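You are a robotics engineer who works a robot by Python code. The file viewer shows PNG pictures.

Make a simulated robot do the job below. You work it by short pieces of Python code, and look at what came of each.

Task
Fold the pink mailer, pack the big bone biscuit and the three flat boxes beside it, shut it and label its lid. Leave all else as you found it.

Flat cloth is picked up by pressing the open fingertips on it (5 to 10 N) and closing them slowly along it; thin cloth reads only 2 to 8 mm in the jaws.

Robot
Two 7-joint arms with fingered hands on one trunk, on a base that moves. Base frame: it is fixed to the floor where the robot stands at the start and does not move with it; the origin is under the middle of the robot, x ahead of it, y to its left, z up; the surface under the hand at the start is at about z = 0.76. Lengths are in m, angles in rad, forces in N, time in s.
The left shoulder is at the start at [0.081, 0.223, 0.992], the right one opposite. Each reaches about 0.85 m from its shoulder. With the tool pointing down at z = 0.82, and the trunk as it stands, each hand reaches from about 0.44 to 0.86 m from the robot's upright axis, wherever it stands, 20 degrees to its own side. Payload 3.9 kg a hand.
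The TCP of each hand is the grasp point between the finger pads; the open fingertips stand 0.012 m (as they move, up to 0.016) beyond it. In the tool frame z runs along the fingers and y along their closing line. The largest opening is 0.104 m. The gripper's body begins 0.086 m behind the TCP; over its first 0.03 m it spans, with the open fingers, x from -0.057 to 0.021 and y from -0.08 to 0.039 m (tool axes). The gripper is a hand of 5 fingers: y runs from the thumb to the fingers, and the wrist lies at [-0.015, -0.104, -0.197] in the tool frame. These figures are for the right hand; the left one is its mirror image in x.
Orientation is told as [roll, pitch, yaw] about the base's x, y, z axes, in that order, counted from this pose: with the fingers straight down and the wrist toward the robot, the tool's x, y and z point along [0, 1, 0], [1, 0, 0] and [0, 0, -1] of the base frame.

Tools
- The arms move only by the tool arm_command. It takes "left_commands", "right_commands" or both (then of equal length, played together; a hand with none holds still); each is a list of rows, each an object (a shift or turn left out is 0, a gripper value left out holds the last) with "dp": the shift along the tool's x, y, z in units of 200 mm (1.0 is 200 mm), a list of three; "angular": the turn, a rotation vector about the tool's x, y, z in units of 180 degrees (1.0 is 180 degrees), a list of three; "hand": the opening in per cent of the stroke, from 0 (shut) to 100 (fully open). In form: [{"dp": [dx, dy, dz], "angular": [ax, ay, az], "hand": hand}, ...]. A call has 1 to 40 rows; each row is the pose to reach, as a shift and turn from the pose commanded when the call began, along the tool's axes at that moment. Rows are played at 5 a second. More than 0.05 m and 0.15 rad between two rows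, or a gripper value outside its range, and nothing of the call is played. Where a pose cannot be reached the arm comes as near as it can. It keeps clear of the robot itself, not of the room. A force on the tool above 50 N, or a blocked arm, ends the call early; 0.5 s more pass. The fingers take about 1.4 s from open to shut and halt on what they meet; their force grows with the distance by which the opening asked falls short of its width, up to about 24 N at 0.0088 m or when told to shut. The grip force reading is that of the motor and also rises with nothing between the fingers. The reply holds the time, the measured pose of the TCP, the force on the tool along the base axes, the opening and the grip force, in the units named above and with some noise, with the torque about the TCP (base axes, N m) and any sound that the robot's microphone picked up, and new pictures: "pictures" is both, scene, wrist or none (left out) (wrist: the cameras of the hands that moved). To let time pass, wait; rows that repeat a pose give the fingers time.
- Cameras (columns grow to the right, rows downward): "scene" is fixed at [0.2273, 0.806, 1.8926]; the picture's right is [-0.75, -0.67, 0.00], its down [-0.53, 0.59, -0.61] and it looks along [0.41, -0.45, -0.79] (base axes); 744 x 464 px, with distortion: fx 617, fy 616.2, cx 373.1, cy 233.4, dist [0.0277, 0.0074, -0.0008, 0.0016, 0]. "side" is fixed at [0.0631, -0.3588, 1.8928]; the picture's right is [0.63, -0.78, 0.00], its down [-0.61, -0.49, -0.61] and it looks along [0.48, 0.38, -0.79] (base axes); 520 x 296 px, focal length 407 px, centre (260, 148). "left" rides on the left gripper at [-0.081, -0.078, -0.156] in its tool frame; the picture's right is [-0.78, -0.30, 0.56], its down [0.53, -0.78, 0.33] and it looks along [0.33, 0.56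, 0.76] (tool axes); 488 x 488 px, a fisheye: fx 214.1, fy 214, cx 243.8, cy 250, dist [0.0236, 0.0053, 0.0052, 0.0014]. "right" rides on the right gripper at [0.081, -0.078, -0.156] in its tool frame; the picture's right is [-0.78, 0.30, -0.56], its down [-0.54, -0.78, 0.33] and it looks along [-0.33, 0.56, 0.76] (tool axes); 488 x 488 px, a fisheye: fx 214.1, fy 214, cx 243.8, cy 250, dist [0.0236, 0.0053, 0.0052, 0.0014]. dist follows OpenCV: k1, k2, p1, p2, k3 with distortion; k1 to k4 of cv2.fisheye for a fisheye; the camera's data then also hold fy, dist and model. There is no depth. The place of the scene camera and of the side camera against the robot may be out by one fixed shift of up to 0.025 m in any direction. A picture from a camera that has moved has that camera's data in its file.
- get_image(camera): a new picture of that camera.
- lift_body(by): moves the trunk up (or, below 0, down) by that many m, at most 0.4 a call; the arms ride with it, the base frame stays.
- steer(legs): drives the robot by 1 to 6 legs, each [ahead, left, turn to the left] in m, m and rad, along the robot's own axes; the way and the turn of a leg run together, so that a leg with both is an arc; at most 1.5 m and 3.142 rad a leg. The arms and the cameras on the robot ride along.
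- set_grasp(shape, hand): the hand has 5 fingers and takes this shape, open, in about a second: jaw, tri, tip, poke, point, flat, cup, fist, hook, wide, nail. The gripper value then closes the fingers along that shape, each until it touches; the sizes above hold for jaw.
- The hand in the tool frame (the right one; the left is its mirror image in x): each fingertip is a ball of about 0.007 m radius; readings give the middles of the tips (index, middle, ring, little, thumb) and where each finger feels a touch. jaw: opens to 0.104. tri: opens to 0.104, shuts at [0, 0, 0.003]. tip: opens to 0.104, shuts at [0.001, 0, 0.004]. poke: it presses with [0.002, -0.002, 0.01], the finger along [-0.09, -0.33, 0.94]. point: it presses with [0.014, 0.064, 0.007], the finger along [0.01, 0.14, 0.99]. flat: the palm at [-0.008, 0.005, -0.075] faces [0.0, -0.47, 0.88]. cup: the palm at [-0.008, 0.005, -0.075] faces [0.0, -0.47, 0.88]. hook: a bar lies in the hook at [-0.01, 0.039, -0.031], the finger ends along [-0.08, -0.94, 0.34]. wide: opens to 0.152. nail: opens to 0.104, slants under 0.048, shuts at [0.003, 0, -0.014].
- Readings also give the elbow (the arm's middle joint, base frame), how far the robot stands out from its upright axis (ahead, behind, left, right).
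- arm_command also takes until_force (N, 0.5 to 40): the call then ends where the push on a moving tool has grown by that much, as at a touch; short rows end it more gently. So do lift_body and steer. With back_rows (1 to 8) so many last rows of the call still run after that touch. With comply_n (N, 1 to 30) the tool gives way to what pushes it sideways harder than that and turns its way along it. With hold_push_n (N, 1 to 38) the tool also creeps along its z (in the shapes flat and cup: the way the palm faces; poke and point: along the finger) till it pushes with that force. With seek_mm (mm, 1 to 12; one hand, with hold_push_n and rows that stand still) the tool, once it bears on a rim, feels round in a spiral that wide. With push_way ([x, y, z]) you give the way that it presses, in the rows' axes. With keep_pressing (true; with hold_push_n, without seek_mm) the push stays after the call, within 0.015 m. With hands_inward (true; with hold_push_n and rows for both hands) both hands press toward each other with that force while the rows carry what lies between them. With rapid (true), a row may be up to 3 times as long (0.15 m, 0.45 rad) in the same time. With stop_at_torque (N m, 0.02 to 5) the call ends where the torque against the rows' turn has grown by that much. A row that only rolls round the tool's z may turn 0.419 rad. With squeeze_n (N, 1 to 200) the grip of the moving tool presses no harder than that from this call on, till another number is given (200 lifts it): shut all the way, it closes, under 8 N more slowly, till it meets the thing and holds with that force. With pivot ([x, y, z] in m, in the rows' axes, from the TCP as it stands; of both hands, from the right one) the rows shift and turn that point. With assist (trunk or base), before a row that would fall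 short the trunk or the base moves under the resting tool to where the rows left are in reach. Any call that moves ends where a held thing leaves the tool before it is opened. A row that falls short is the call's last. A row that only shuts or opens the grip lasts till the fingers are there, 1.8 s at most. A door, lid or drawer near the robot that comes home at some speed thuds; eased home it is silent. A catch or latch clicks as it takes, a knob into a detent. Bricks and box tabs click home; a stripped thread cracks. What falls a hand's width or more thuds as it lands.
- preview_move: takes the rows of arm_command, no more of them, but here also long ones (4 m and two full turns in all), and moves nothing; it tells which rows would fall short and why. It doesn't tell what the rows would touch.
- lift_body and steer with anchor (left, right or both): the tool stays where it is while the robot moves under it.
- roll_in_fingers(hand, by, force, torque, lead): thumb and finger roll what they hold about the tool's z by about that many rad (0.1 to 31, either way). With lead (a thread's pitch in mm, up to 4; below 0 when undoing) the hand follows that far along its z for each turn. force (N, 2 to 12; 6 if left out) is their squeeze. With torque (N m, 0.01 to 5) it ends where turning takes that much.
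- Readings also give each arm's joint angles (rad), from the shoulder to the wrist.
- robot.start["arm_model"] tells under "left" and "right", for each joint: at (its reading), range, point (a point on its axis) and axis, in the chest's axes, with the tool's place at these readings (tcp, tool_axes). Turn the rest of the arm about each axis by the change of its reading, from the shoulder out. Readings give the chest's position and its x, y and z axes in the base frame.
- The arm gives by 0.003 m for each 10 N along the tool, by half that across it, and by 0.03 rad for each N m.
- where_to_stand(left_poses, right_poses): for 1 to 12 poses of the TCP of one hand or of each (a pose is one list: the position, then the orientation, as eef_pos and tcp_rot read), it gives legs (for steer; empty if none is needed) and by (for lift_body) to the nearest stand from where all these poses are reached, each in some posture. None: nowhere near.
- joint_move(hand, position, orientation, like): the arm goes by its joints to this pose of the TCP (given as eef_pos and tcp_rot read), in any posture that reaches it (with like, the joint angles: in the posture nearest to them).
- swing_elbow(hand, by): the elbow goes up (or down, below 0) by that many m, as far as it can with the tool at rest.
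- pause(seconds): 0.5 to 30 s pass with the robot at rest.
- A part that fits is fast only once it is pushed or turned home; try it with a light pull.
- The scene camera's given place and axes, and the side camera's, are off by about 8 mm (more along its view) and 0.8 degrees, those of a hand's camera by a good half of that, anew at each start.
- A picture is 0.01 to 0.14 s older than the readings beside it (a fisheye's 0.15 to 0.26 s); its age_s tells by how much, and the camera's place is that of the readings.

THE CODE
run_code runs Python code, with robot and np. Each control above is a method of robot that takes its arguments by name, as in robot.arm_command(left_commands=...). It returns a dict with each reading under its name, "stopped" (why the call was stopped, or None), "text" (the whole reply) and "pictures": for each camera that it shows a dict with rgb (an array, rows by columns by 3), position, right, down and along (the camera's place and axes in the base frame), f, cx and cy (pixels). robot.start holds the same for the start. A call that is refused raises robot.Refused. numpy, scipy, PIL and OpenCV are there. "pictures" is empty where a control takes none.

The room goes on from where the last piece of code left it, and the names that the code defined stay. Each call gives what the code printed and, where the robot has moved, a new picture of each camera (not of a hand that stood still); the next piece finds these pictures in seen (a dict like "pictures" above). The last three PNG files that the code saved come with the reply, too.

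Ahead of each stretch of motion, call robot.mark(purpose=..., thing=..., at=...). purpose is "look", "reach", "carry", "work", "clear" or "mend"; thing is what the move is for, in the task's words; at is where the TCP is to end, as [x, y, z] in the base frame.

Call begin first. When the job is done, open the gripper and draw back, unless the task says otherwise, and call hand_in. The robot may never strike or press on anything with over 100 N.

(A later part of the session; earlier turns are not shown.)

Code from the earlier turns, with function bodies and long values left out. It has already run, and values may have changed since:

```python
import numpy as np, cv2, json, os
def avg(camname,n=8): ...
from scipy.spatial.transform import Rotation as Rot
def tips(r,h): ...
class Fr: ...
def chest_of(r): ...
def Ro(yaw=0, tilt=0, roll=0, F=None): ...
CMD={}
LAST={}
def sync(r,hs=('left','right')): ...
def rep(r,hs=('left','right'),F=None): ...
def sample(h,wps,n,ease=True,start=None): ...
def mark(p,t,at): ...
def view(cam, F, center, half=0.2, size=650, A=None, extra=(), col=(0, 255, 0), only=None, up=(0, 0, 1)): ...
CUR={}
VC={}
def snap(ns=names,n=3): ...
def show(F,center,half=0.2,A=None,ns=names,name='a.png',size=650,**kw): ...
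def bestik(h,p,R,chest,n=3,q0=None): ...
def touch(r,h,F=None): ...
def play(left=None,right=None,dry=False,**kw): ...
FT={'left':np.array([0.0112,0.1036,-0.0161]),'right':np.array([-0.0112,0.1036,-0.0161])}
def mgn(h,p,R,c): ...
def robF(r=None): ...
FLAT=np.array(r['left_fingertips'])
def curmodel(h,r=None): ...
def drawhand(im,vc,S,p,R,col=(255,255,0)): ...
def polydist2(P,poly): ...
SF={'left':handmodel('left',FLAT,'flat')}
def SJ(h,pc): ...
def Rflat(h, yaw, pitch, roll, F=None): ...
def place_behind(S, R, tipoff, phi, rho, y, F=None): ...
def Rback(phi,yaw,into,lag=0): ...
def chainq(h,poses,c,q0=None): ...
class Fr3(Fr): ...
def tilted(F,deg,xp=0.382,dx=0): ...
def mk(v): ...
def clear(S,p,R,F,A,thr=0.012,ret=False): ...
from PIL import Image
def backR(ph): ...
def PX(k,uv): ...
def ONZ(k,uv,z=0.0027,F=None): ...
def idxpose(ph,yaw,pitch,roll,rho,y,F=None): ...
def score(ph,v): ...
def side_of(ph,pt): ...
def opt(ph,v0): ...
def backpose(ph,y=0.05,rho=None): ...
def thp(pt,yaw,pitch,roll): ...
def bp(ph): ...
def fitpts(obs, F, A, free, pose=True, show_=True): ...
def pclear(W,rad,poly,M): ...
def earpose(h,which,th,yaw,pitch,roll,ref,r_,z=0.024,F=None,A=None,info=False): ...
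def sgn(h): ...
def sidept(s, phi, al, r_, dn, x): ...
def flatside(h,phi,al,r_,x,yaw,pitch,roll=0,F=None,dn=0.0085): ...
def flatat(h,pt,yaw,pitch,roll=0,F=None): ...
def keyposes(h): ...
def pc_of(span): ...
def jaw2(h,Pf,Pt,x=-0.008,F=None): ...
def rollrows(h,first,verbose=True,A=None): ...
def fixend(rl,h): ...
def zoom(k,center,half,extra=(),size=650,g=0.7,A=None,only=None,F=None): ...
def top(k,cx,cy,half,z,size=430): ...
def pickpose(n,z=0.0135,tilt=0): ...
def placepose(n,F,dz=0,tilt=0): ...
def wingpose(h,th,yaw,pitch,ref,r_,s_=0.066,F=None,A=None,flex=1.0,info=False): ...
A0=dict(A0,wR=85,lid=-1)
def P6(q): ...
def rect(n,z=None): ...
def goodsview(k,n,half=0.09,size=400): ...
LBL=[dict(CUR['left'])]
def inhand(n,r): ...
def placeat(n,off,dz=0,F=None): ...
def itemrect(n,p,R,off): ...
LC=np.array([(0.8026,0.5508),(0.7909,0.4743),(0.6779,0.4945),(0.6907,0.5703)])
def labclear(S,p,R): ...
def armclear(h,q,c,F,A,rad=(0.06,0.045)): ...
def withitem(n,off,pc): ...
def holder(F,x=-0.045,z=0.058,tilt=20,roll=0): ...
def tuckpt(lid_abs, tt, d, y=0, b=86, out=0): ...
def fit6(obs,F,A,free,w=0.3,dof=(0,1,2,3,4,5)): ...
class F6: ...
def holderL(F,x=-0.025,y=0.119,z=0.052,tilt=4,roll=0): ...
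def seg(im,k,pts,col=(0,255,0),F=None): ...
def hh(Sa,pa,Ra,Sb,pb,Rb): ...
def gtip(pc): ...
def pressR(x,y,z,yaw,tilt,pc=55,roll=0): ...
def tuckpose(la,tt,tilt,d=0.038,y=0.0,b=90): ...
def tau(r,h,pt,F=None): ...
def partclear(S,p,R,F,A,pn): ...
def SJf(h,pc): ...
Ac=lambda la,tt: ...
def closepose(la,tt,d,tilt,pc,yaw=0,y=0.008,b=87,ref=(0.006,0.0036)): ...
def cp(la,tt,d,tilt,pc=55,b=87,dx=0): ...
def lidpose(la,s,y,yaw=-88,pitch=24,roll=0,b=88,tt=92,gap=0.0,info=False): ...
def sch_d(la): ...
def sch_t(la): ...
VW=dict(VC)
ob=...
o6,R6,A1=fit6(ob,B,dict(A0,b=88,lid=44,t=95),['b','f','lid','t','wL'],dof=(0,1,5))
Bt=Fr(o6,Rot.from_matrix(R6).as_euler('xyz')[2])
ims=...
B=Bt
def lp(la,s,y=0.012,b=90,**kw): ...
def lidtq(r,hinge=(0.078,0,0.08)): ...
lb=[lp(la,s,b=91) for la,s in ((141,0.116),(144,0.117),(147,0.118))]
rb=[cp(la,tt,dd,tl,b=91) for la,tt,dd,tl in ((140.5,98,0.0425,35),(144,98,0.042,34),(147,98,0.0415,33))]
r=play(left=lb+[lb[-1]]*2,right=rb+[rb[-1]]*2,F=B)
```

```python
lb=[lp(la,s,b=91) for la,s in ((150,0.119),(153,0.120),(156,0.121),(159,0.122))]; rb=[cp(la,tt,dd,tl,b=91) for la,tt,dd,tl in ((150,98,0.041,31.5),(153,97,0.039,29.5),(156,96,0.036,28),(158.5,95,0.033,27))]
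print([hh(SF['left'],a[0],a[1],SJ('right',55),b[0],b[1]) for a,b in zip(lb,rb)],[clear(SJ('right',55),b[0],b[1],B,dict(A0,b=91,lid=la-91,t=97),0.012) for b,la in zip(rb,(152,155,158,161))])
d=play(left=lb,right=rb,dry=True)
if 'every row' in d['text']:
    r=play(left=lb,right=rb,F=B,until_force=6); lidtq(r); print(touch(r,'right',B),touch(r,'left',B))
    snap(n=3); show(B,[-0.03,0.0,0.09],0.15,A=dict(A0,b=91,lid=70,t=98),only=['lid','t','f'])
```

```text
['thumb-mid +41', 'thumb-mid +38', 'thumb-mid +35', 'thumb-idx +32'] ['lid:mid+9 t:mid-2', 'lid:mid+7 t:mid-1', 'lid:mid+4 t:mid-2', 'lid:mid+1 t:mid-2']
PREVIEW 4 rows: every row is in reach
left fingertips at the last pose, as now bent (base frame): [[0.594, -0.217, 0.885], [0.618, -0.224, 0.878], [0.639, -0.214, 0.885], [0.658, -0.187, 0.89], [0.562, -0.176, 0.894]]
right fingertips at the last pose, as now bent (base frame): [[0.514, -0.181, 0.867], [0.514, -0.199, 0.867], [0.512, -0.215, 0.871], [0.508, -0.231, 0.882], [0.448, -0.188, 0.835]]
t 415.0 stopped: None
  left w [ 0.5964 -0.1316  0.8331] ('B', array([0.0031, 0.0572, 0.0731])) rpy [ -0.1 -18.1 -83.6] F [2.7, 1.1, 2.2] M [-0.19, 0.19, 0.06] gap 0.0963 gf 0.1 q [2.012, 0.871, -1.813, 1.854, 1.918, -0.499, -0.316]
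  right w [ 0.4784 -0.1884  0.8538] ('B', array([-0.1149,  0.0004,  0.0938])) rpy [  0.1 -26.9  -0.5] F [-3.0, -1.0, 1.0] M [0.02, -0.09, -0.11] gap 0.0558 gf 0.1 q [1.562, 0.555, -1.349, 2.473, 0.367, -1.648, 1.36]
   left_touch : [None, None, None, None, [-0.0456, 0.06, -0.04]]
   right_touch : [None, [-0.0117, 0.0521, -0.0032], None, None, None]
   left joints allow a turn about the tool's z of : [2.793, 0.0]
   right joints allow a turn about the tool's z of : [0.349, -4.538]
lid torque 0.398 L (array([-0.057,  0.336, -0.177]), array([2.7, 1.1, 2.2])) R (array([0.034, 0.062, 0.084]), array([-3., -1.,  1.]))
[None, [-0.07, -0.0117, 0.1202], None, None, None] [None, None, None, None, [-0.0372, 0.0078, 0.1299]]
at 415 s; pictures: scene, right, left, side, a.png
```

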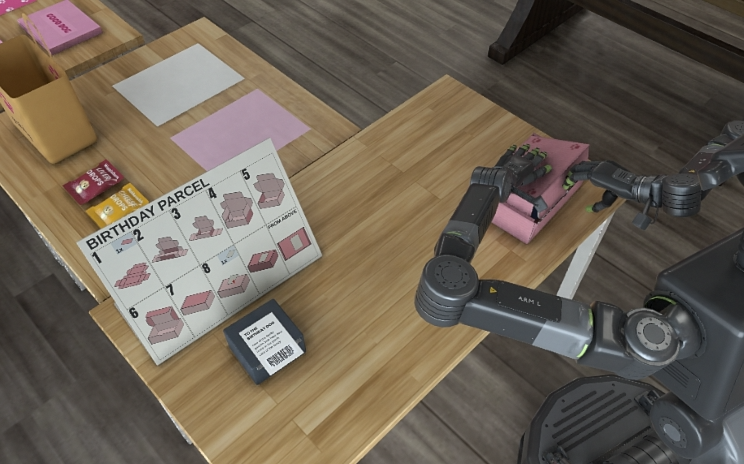

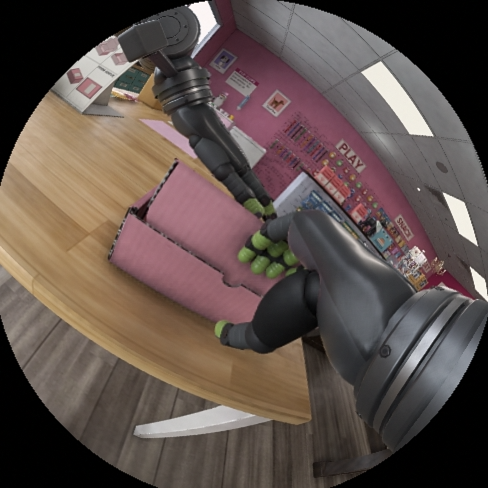

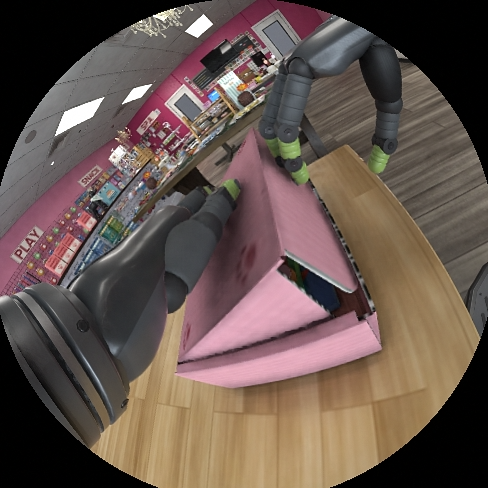

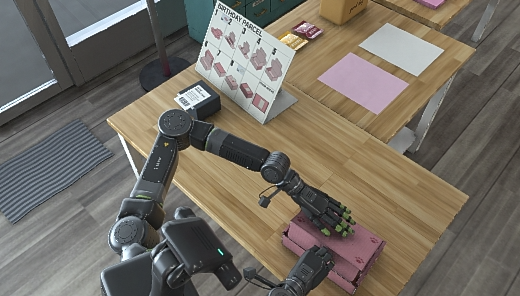

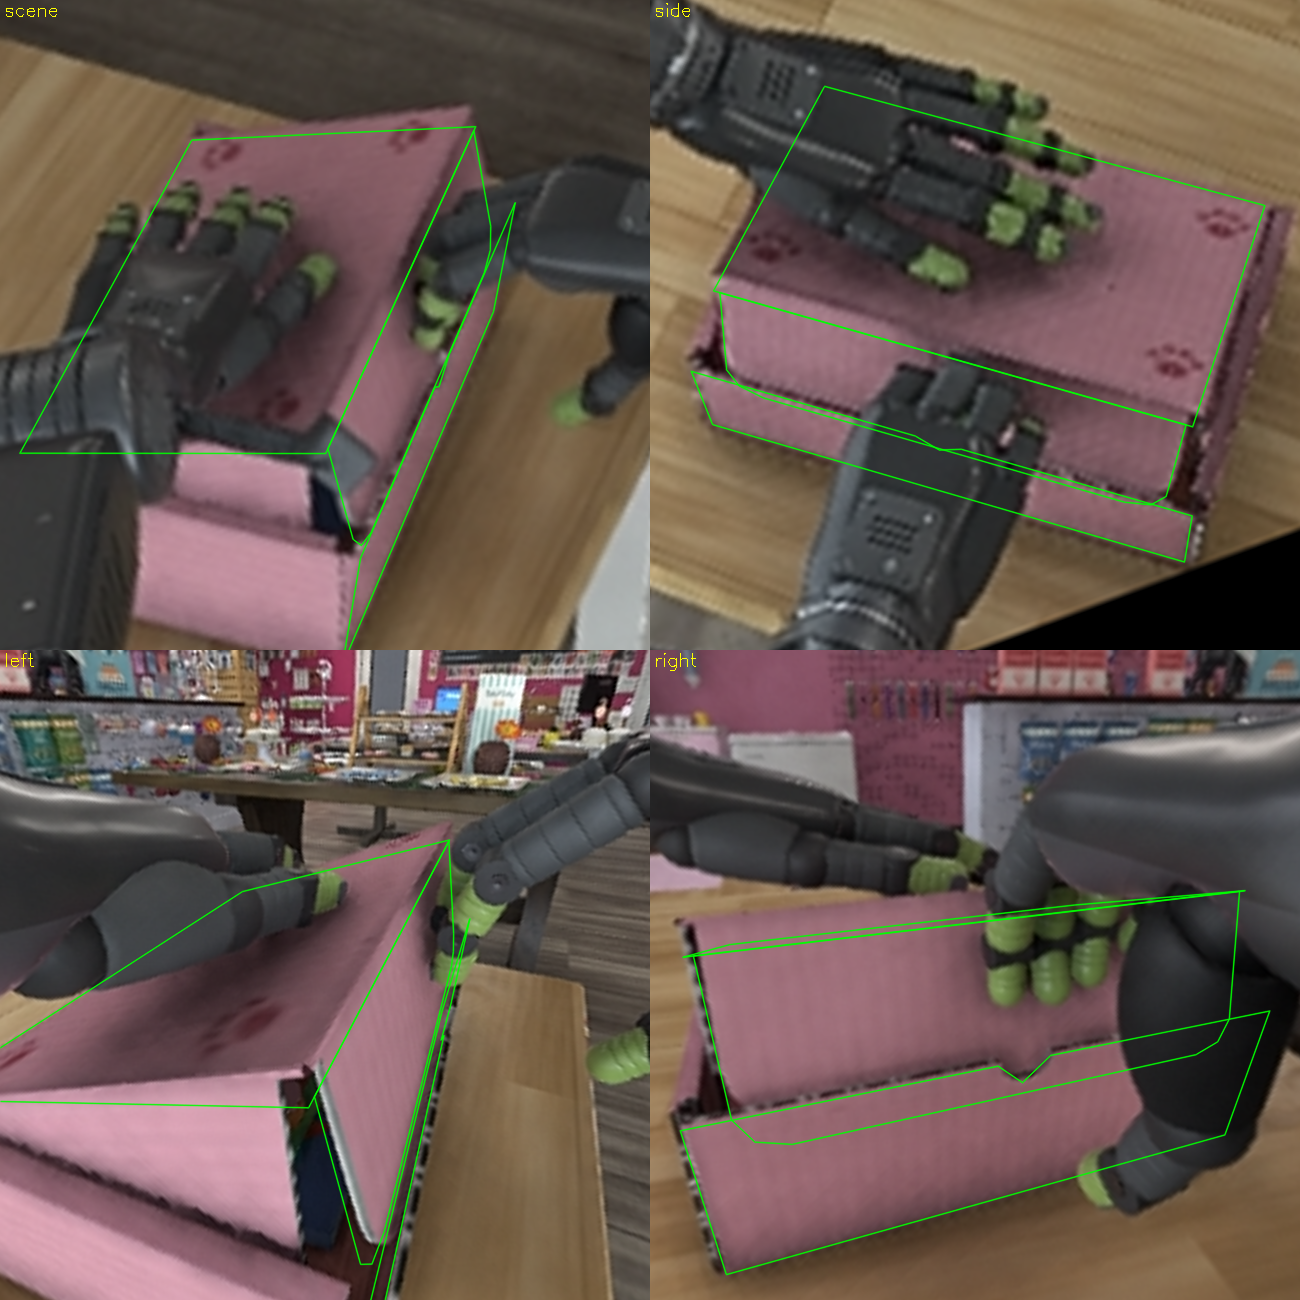

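```python
cc=chest_of(LAST['r']); sync(LAST['r'])
print(np.array(LC).round(4))
LCa=np.array(LC)[:,:2]; near=(LCa[2]+LCa[3])/2; far=(LCa[0]+LCa[1])/2; ul=(far-near)/np.linalg.norm(far-near); lyaw=np.degrees(np.arctan2(ul[1],ul[0])); print(near,lyaw,np.linalg.norm(far-near))
for tl in (50,60,70):
    R=Ro(lyaw,tl,0); p=np.r_[near+ul*0.012,0.838]; b_=bestik('left',p,R,cc,4); print(tl,mgn('left',p,R,cc),b_[1].round(2),b_[3][3].round(2))
for tl in (50,60):
    R=Ro(0,tl,0,B); p=B.w([-0.046,-0.02,0.095]); b_=bestik('left',p,R,cc,4); print('place',tl,mgn('left',p,R,cc),b_[1].round(2),b_[3][3].round(2))
```

```text
[[0.8026 0.5508]
 [0.7909 0.4743]
 [0.6779 0.4945]
 [0.6907 0.5703]]
[0.6843 0.5324] -10.010886446097587 0.11418855021410876
50 0.66/1.03 [ 1.36  1.91 -1.7   1.37  1.02  0.64  0.71] [0.23 0.49 1.03]
60 0.52/0.98 [ 1.81  1.91 -2.05  1.33  1.01  0.74  0.61] [0.22 0.49 0.98]
70 0.18/0.91 [ 2.39  2.   -2.38  1.25  0.79  0.79  0.64] [0.21 0.48 0.91]
place 50 0.21/0.71 [ 0.71 -0.19 -0.97  1.94 -1.15 -1.6   0.82] [0.32 0.04 0.71]
place 60 0.28/0.70 [ 0.68 -0.13 -1.03  1.9  -1.3  -1.51  0.95] [0.32 0.06 0.7 ]
at 415 s; pictures: none, as the robot has not moved
```

```python
pa,Ra=CMD['right']
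phov,Rhov=pressR(-0.055,-0.078,0.122,8,18,55)
rr=sample('right',[(B.w([-0.118,-0.004,0.122]),Ro(0,21,0,B),None),(B.w([-0.106,-0.045,0.135]),Ro(5,18,0,B),None),(phov,Rhov,None)],7)
lb=[lp(la,0.121,b=90) for la in (159,160,163,167,171,174,177)]
print([lidpose(la,0.121,0.012,yaw=-84,pitch=20,b=90,info=True)[2] for la in (163,171,177,180)])
print([hh(SF['left'],a[0],a[1],SJ('right',55),b[0],b[1]) for a,b in zip(lb,rr)],[clear(SJ('right',55),b[0],b[1],B,dict(A0,b=90,lid=la-90,t=95),0.012) for b,la in zip(rr,(158,159,162,166,170,173,176))])
print(B.l(CMD['left'][0]),B.l(lb[0][0]))
d=play(left=lb,right=rr,dry=True)
if 'every row' in d['text']:
    mark('work','lid of the pink mailer',lb[-1][0])
    r=play(left=lb,right=rr,F=B); lidtq(r); print(touch(r,'right',B),touch(r,'left',B))
    snap(n=3); show(B,[-0.02,0.0,0.08],0.16,A=dict(A0,b=90,lid=87,t=90),only=['lid','f'])
```

```text
['thumb s0.121 y0.012 dl0.010', 'idx s0.087 y-0.030 dl0.012', 'mid s0.062 y-0.038 dl0.016', 'mid s0.063 y-0.038 dl0.019']
['thumb-idx +35', 'thumb-idx +36', 'thumb-idx +39', 'thumb-idx +50', 'idx-idx +59', 'idx-idx +57', 'idx-idx +58'] ['lid:mid+4 t:mid+3', 'lid:mid+8 t:mid+8', 'lid:mid+7 t:mid+7', '', '', '', '']
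[0.0031 0.0572 0.0731] [0.0061 0.0555 0.0709]
PREVIEW 7 rows: every row is in reach
left fingertips at the last pose, as now bent (base frame): [[0.586, -0.218, 0.852], [0.61, -0.226, 0.845], [0.631, -0.216, 0.852], [0.651, -0.189, 0.858], [0.555, -0.178, 0.863]]
right fingertips at the last pose, as now bent (base frame): [[0.54, -0.266, 0.883], [0.54, -0.283, 0.883], [0.544, -0.299, 0.886], [0.544, -0.315, 0.898], [0.472, -0.282, 0.861]]
t 416.9 stopped: None
  left w [ 0.5898 -0.1325  0.8001] ('B', array([-0.0035,  0.0563,  0.0401])) rpy [  0.3 -17.6 -84.1] F [1.6, 1.7, 2.2] M [-0.29, 0.03, 0.03] gap 0.0002 gf 0.0 q [1.962, 0.862, -1.847, 1.869, 1.845, -0.442, -0.298]
  right w [ 0.5065 -0.2775  0.8753] ('B', array([-0.0868, -0.0887,  0.1153])) rpy [ -0.3 -17.7   8.1] F [0.3, -0.1, 0.7] M [0.01, 0.0, 0.0] gap 0.0564 gf 0.1 q [1.593, 0.862, -1.138, 2.272, 0.873, -1.244, 0.913]
   left_touch : [[-0.0124, 0.0963, -0.0208], None, None, None, None]
   left joints allow a turn about the tool's z of : [2.967, 0.0]
   right joints allow a turn about the tool's z of : [1.92, -3.84]
lid torque 0.272 L (array([-0.098,  0.146, -0.199]), array([1.6, 1.7, 2.2])) R (array([-0.049,  0.126,  0.043]), array([ 0.3, -0.1,  0.7]))
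None [[-0.0072, -0.0301, 0.089], None, None, None, None]
at 417 s; pictures: scene, right, left, side, a.png
```

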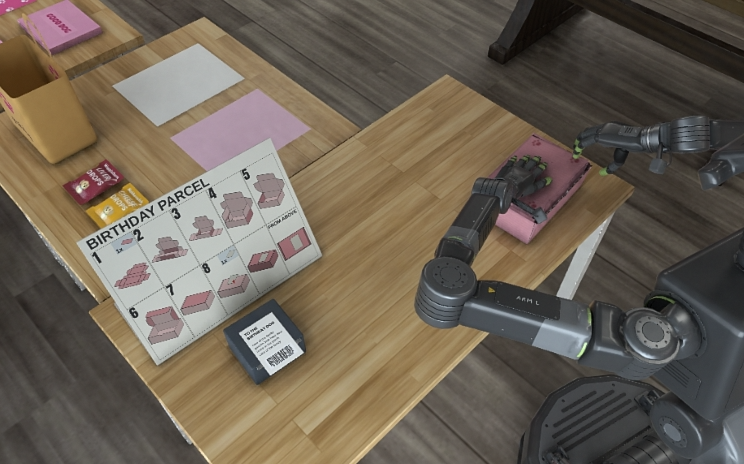

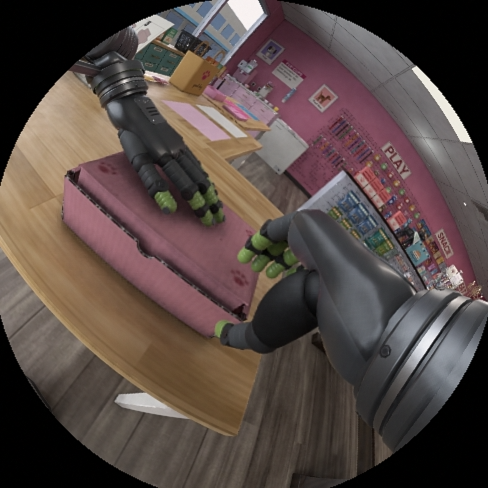

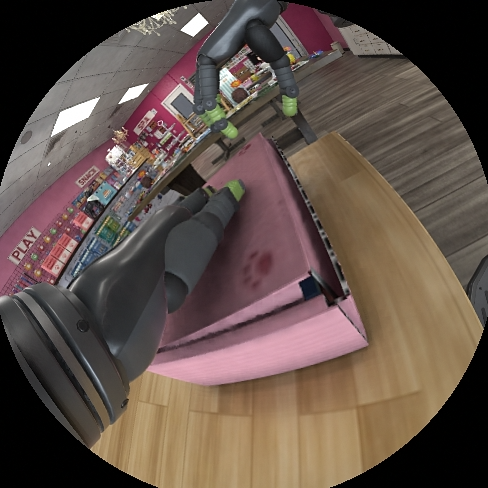

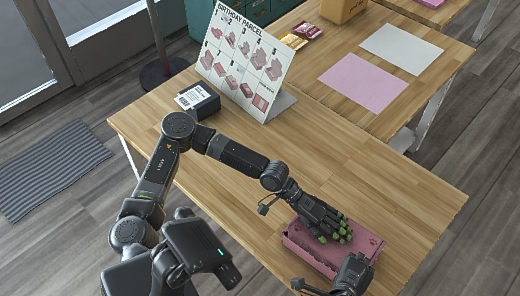

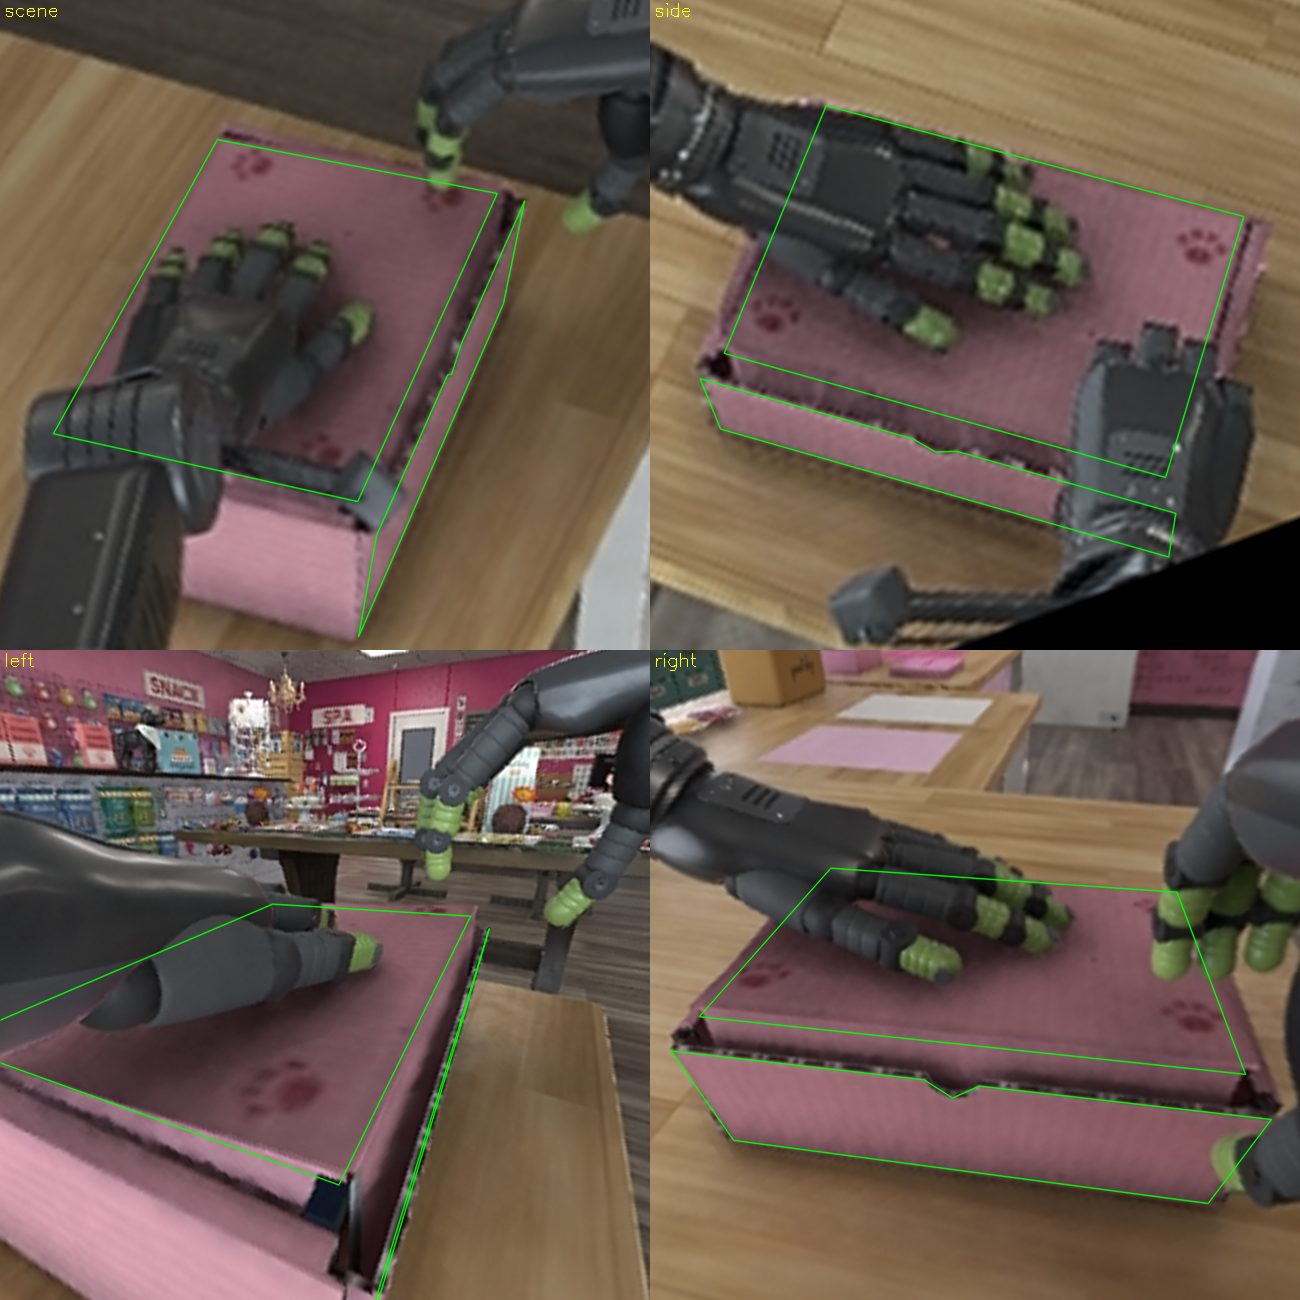

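```python
snap()
r=LAST['r']; rep(r,F=B)
show(B,(-0.02,0,0.06),{'scene':0.2,'side':0.2,'left':0.2,'right':0.2})
ims=[CUR[k]['rgb'] for k in ('scene',)]
Image.fromarray(np.clip(CUR['scene']['rgb'],0,255).astype(np.uint8)).resize((1488,928)).save('b.png')
```

```text
t 416.9 stopped: None
  left w [ 0.5898 -0.1325  0.8001] ('B', array([-0.0035,  0.0563,  0.0401])) rpy [  0.3 -17.6 -84.1] F [1.6, 1.7, 2.2] M [-0.29, 0.03, 0.03] gap 0.0002 gf 0.0 q [1.962, 0.862, -1.847, 1.869, 1.845, -0.442, -0.298]
  right w [ 0.5065 -0.2775  0.8753] ('B', array([-0.0868, -0.0887,  0.1153])) rpy [ -0.3 -17.7   8.1] F [0.3, -0.1, 0.7] M [0.01, 0.0, 0.0] gap 0.0564 gf 0.1 q [1.593, 0.862, -1.138, 2.272, 0.873, -1.244, 0.913]
   left_touch : [[-0.0124, 0.0963, -0.0208], None, None, None, None]
   left joints allow a turn about the tool's z of : [2.967, 0.0]
   right joints allow a turn about the tool's z of : [1.92, -3.84]
at 417 s; pictures: a.png, b.png
```

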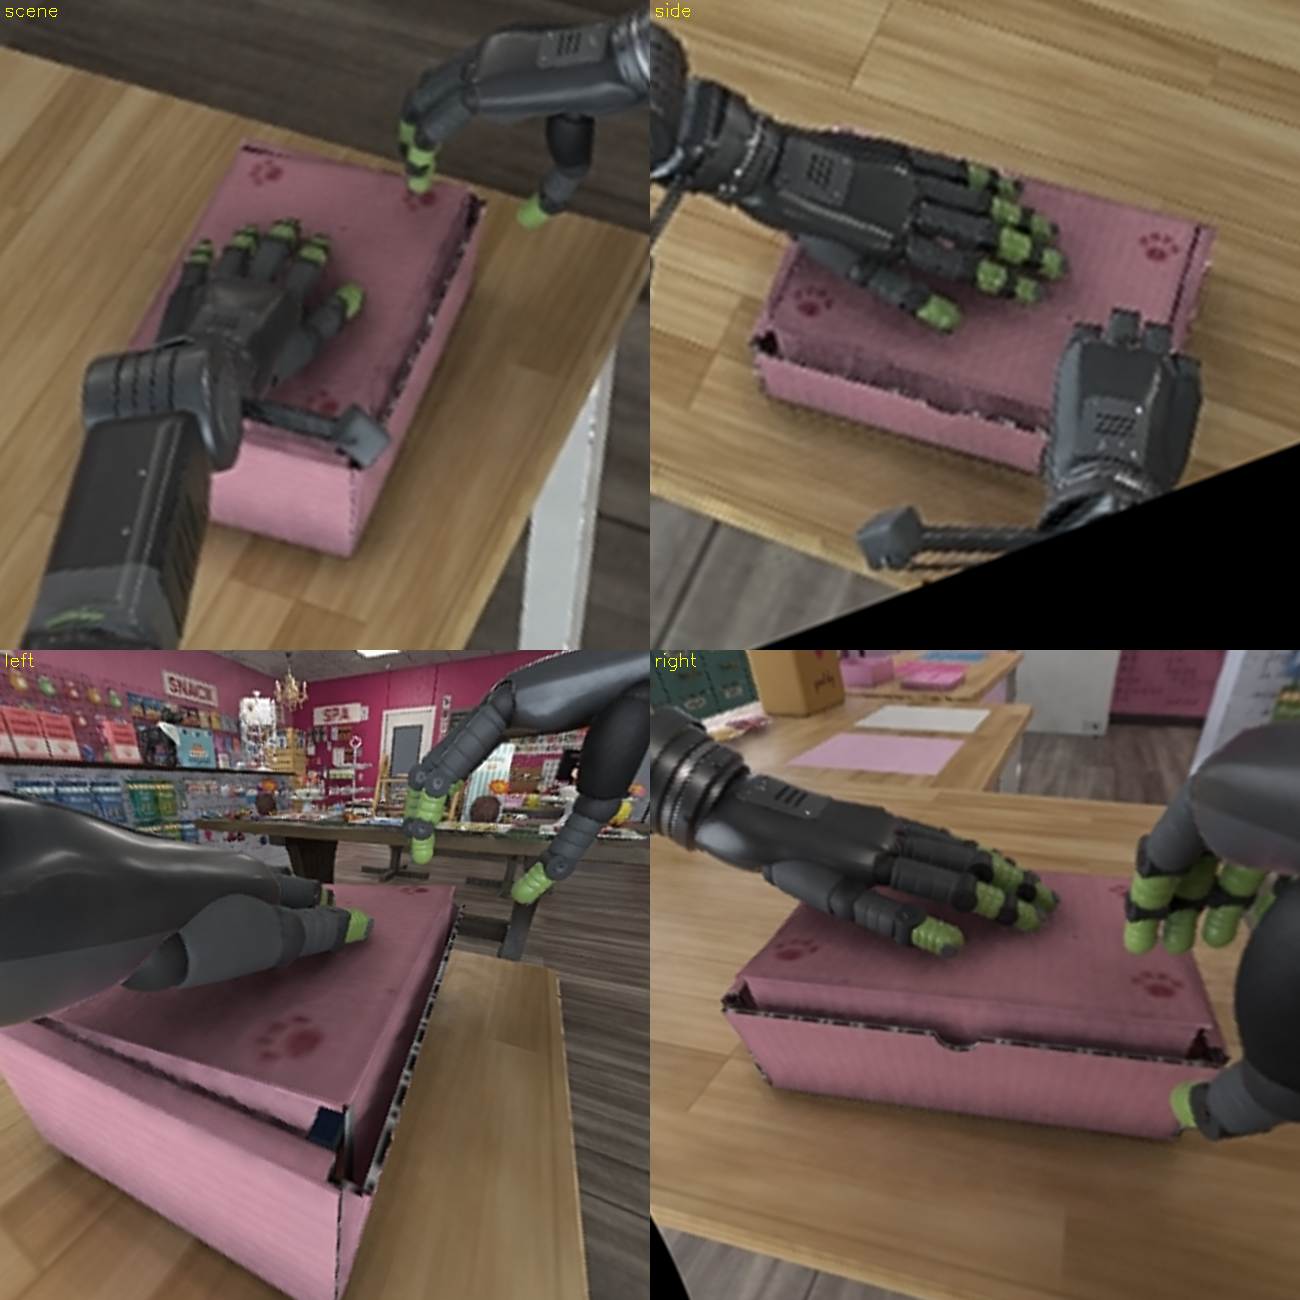

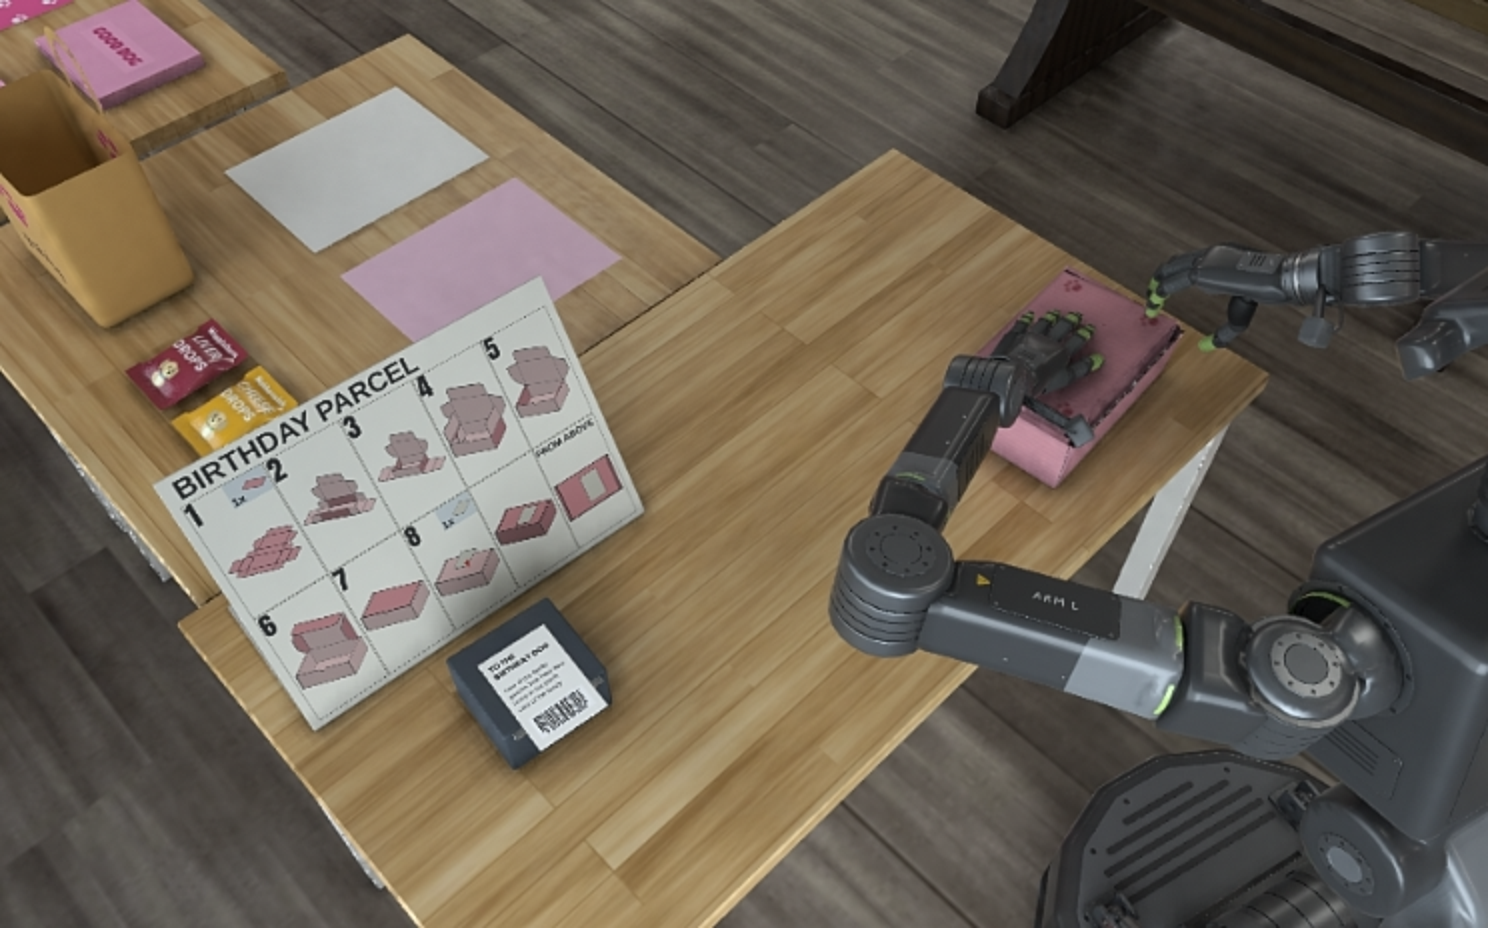

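```python
p,R=pressR(-0.052,-0.076,0.100,8,18)
p2,_=pressR(-0.052,-0.076,0.0865,8,18)
print(B.l(p),B.l(CMD['right'][0]))
mark('work','lid of the pink mailer',p2)
rows=[(CMD['right'][0]*0.45+p*0.55+np.array([0,0,0.002]),R,None),(p+np.array([0,0,0.003]),R,None)]+[(p+(p2-p)*k/4,R,None) for k in range(0,5)]
r=play(right=rows,until_force=6,F=B)
print(B.l(tips(r,'right')).round(4), touch(r,'right'), touch(r,'left'))
snap(); show(B,(-0.02,0,0.06),0.17)
```

```text
[-0.0858 -0.0868  0.0924] [-0.0868 -0.0887  0.1153]
t 419.8 stopped: None
  left w [ 0.5909 -0.1324  0.799 ] ('B', array([-0.0024,  0.0564,  0.039 ])) rpy [  0.3 -17.1 -84.2] F [-0.1, -0.1, -0.8] M [0.0, -0.04, -0.02] gap 0.0002 gf 0.1 q [1.965, 0.859, -1.85, 1.869, 1.84, -0.447, -0.293]
  right w [ 0.5065 -0.2755  0.84  ] ('B', array([-0.0868, -0.0867,  0.08  ])) rpy [  0.1 -18.    7.7] F [-0.1, -0.3, 2.0] M [-0.03, -0.06, -0.03] gap 0.0564 gf 0.1 q [1.496, 0.871, -1.173, 2.286, 0.749, -1.192, 0.939]
   right_touch : [None, [-0.012, 0.0347, 0.0116], None, None, None]
   right joints allow a turn about the tool's z of : [1.92, -3.84]
[[-0.0533 -0.0763  0.087 ]
 [-0.0502 -0.0922  0.0871]
 [-0.0489 -0.1087  0.092 ]
 [-0.0489 -0.1253  0.1027]
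 [-0.1205 -0.0905  0.066 ]] [None, [-0.049, -0.0936, 0.0797], None, None, None] None
at 420 s; pictures: scene, right, side, a.png
```

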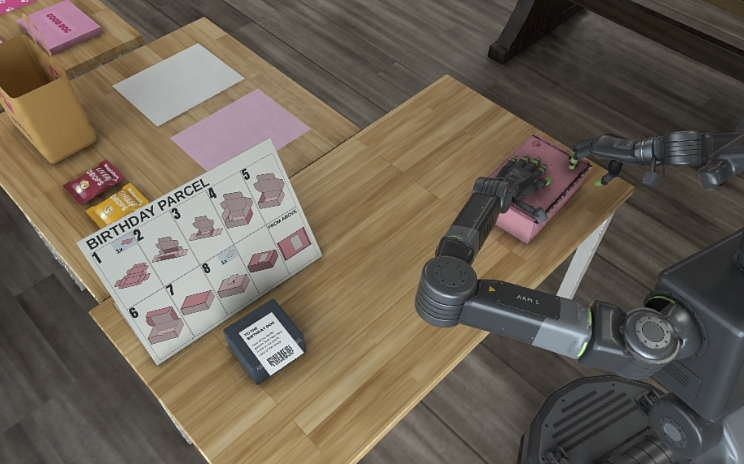

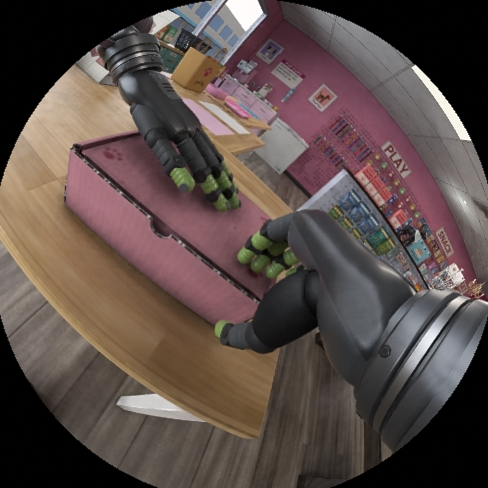

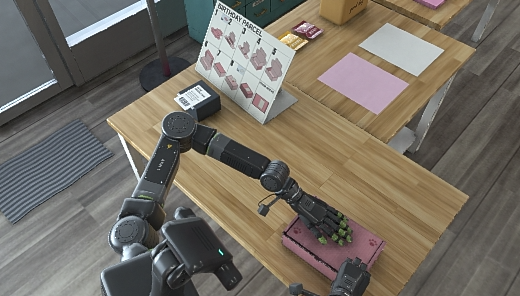

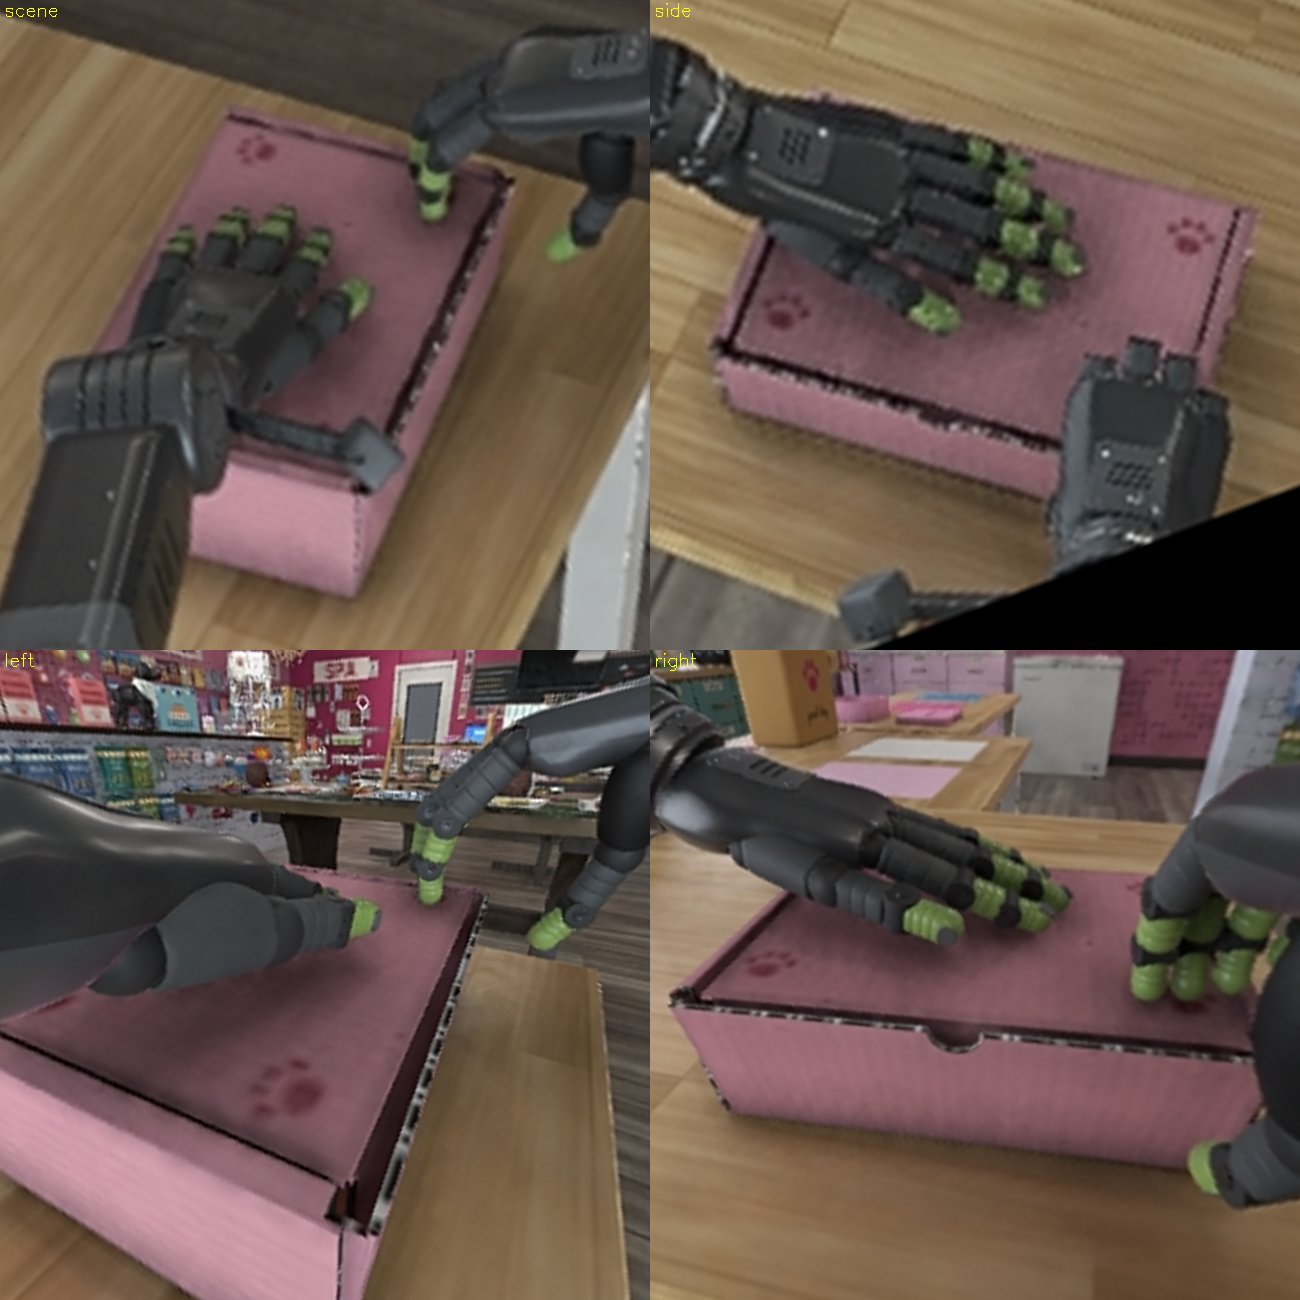

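```python
p0,R=CMD['right']
rows=[(p0+np.array([0,0,-0.0015*k]),R,None) for k in (1,2,3)]
mark('work','lid of the pink mailer',rows[-1][0])
r=play(right=rows+[rows[-1]],until_force=6,F=B)
print(B.l(tips(r,'right')).round(4), touch(r,'right'), touch(r,'left'))
print(r['text'][-600:])
snap(); show(B,(-0.02,0,0.06),0.17)
```

```text
t 421.0 stopped: None
  left w [ 0.5908 -0.1324  0.7991] ('B', array([-0.0025,  0.0564,  0.0391])) rpy [  0.3 -17.1 -84.1] F [0.7, -0.2, -0.3] M [-0.04, -0.03, -0.04] gap 0.0002 gf 0.1 q [1.965, 0.857, -1.85, 1.868, 1.841, -0.447, -0.295]
  right w [ 0.5097 -0.2756  0.837 ] ('B', array([-0.0836, -0.0868,  0.077 ])) rpy [  0.1 -18.6   7.8] F [-0.8, -1.5, 4.9] M [-0.05, -0.16, -0.04] gap 0.0565 gf 0.0 q [1.485, 0.869, -1.176, 2.283, 0.731, -1.182, 0.941]
   right_touch : [None, [-0.0108, 0.0342, 0.0116], None, None, None]
   right joints allow a turn about the tool's z of : [1.92, -3.84]
[[-0.0502 -0.0763  0.0843]
 [-0.0484 -0.0941  0.0857]
 [-0.0458 -0.1087  0.0893]
 [-0.0459 -0.1253  0.1   ]
 [-0.1171 -0.0907  0.0627]] [None, [-0.0464, -0.0925, 0.0769], None, None, None] None
, [-0.0121, 0.0349, 0.0026], [-0.0269, 0.0366, -0.0007], [-0.0433, 0.0378, -0.0116], [0.0007, -0.0365, 0.0028]]
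right_touch: [-, [-0.0108, 0.0342, 0.0116], -, -, -]
right_joint angles: [1.485, 0.869, -1.176, 2.283, 0.731, -1.182, 0.941]
right_elbow: [0.1776, -0.5494, 0.9173]
right joints allow a turn about the tool's z of: [1.92, -3.84]
trunk travel left (down, up): [-0.123, 0.268]
robot x, y, heading: [0.0545, -0.0177, -0.342]
stands out: [0.632, 0.44, 0.531, 0.534]
chest position: [0.0943, -0.0327, 1.0]
chest axes: [[0.9102, -0.3268, -0.2544], [0.3379, 0.9412, 0.0], [0.2395, -0.086, 0.9671]]
at 421 s; pictures: scene, side, a.png
```

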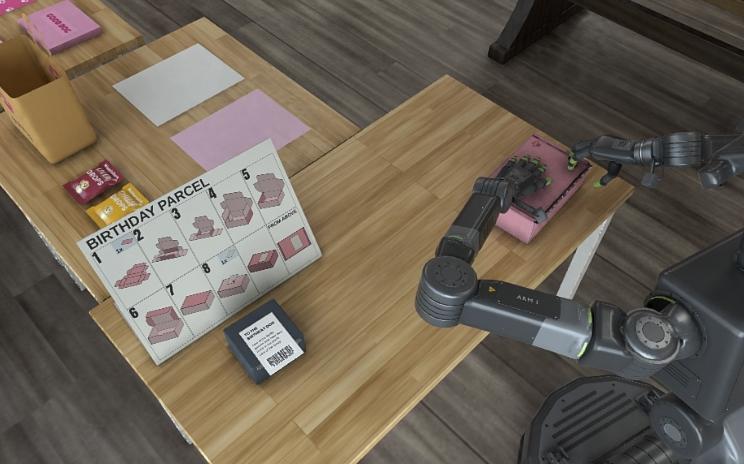

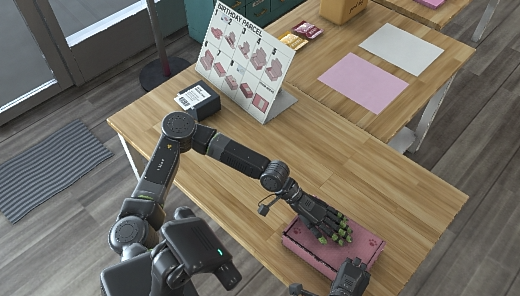

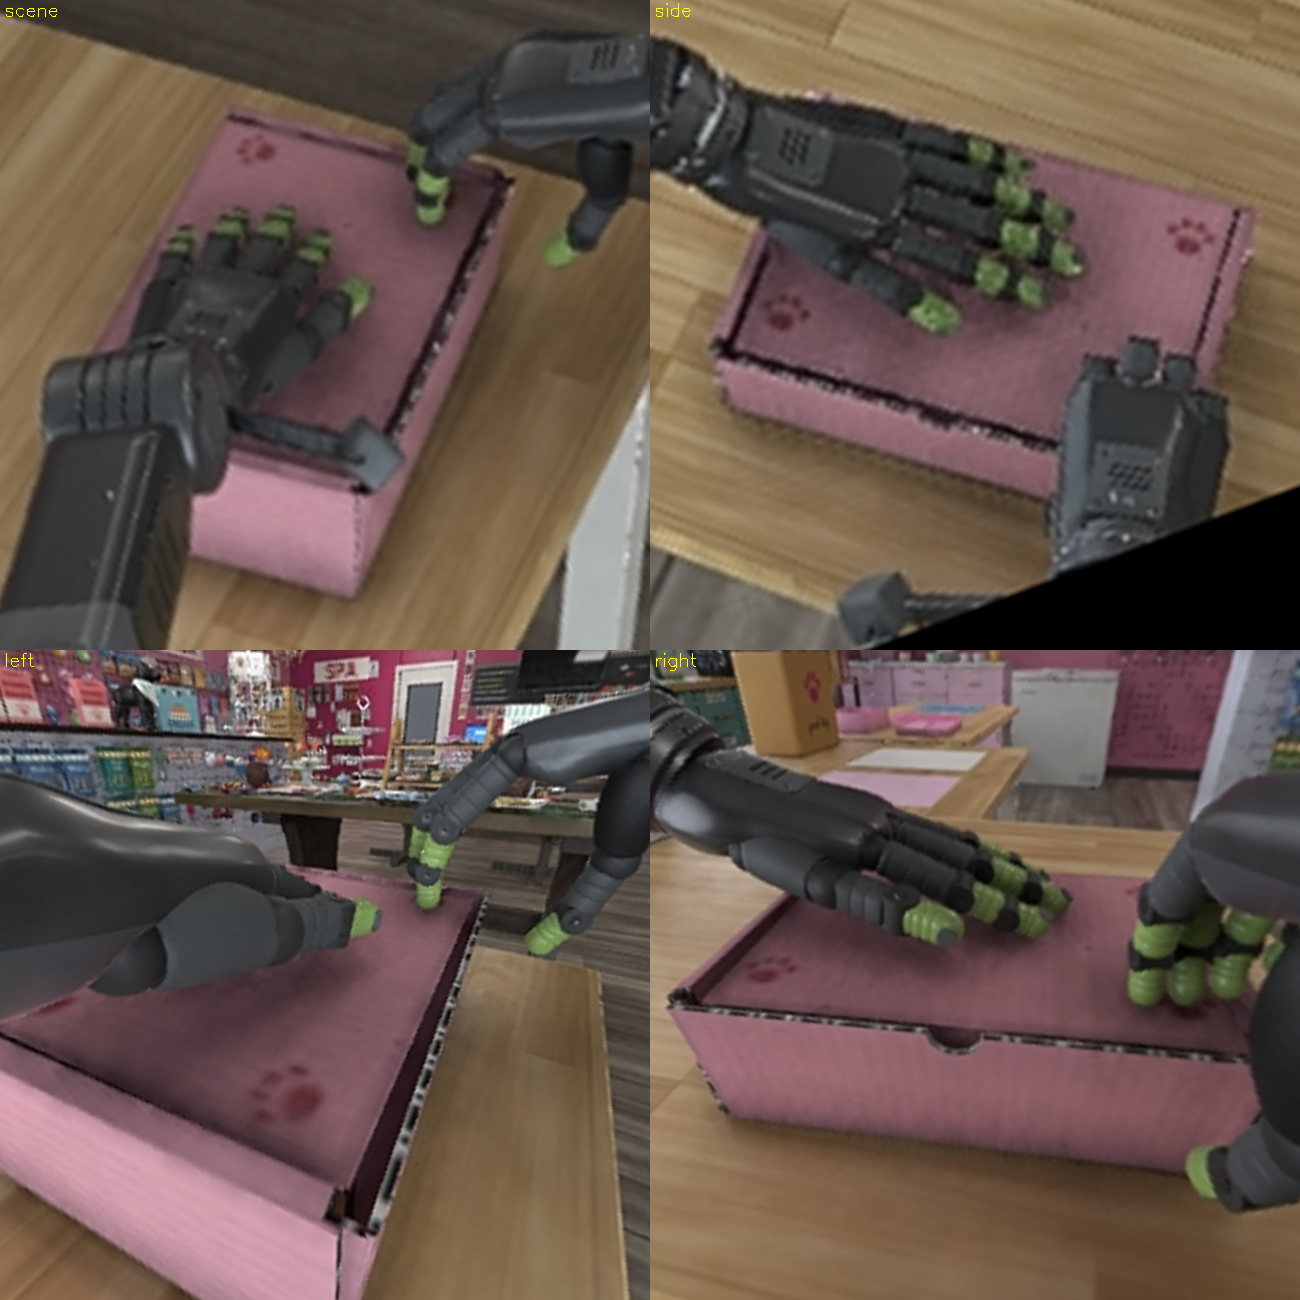

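```python
print(FT, FLAT, ul, near, lyaw)
W0=Fr((0,0,0),0) if False else None
LF=Fr((near[0],near[1],0.76),np.radians(-10)); print(LF.o,LF.yaw, B.yaw)
ims=[]; LV=[]
for c in LBL+[CUR['scene'],CUR['side']]:
    print(np.round(c['position'],3))
    im,vc=view(c,LF,(0.03,0,0.07),0.11,650); LV.append(vc)
    im=(np.clip((im/255.)**0.7*1.1,0,1)*255).astype(np.uint8); ims.append(im)
Image.fromarray(np.vstack([np.hstack(ims[:2]),np.hstack(ims[2:])])).save('a.png')
im=avg('scene',12)['rgb']
Image.fromarray(np.clip(im[205:310,190:325],0,255).astype(np.uint8)).resize((1350,1050),Image.LANCZOS).save('b.png')
```

```text
{'left': array([ 0.0112,  0.1058, -0.0197]), 'right': array([-0.0112,  0.1058, -0.0197])} [[-0.0125  0.0967 -0.0248]
 [ 0.0112  0.1058 -0.0197]
 [ 0.0336  0.0982 -0.0235]
 [ 0.0558  0.0761 -0.0357]
 [-0.0414  0.0562 -0.0466]] [ 0.9848 -0.1738] [0.6843 0.5324] -10.010886446097587
[0.6843 0.5324 0.76  ] -0.17453292519943295 7.829861233005718e-05
[0.548 0.566 0.925]
[0.526 0.394 0.929]
[0.223 0.82  1.915]
[ 0.061 -0.347  1.909]
at 421 s; pictures: a.png, b.png
```

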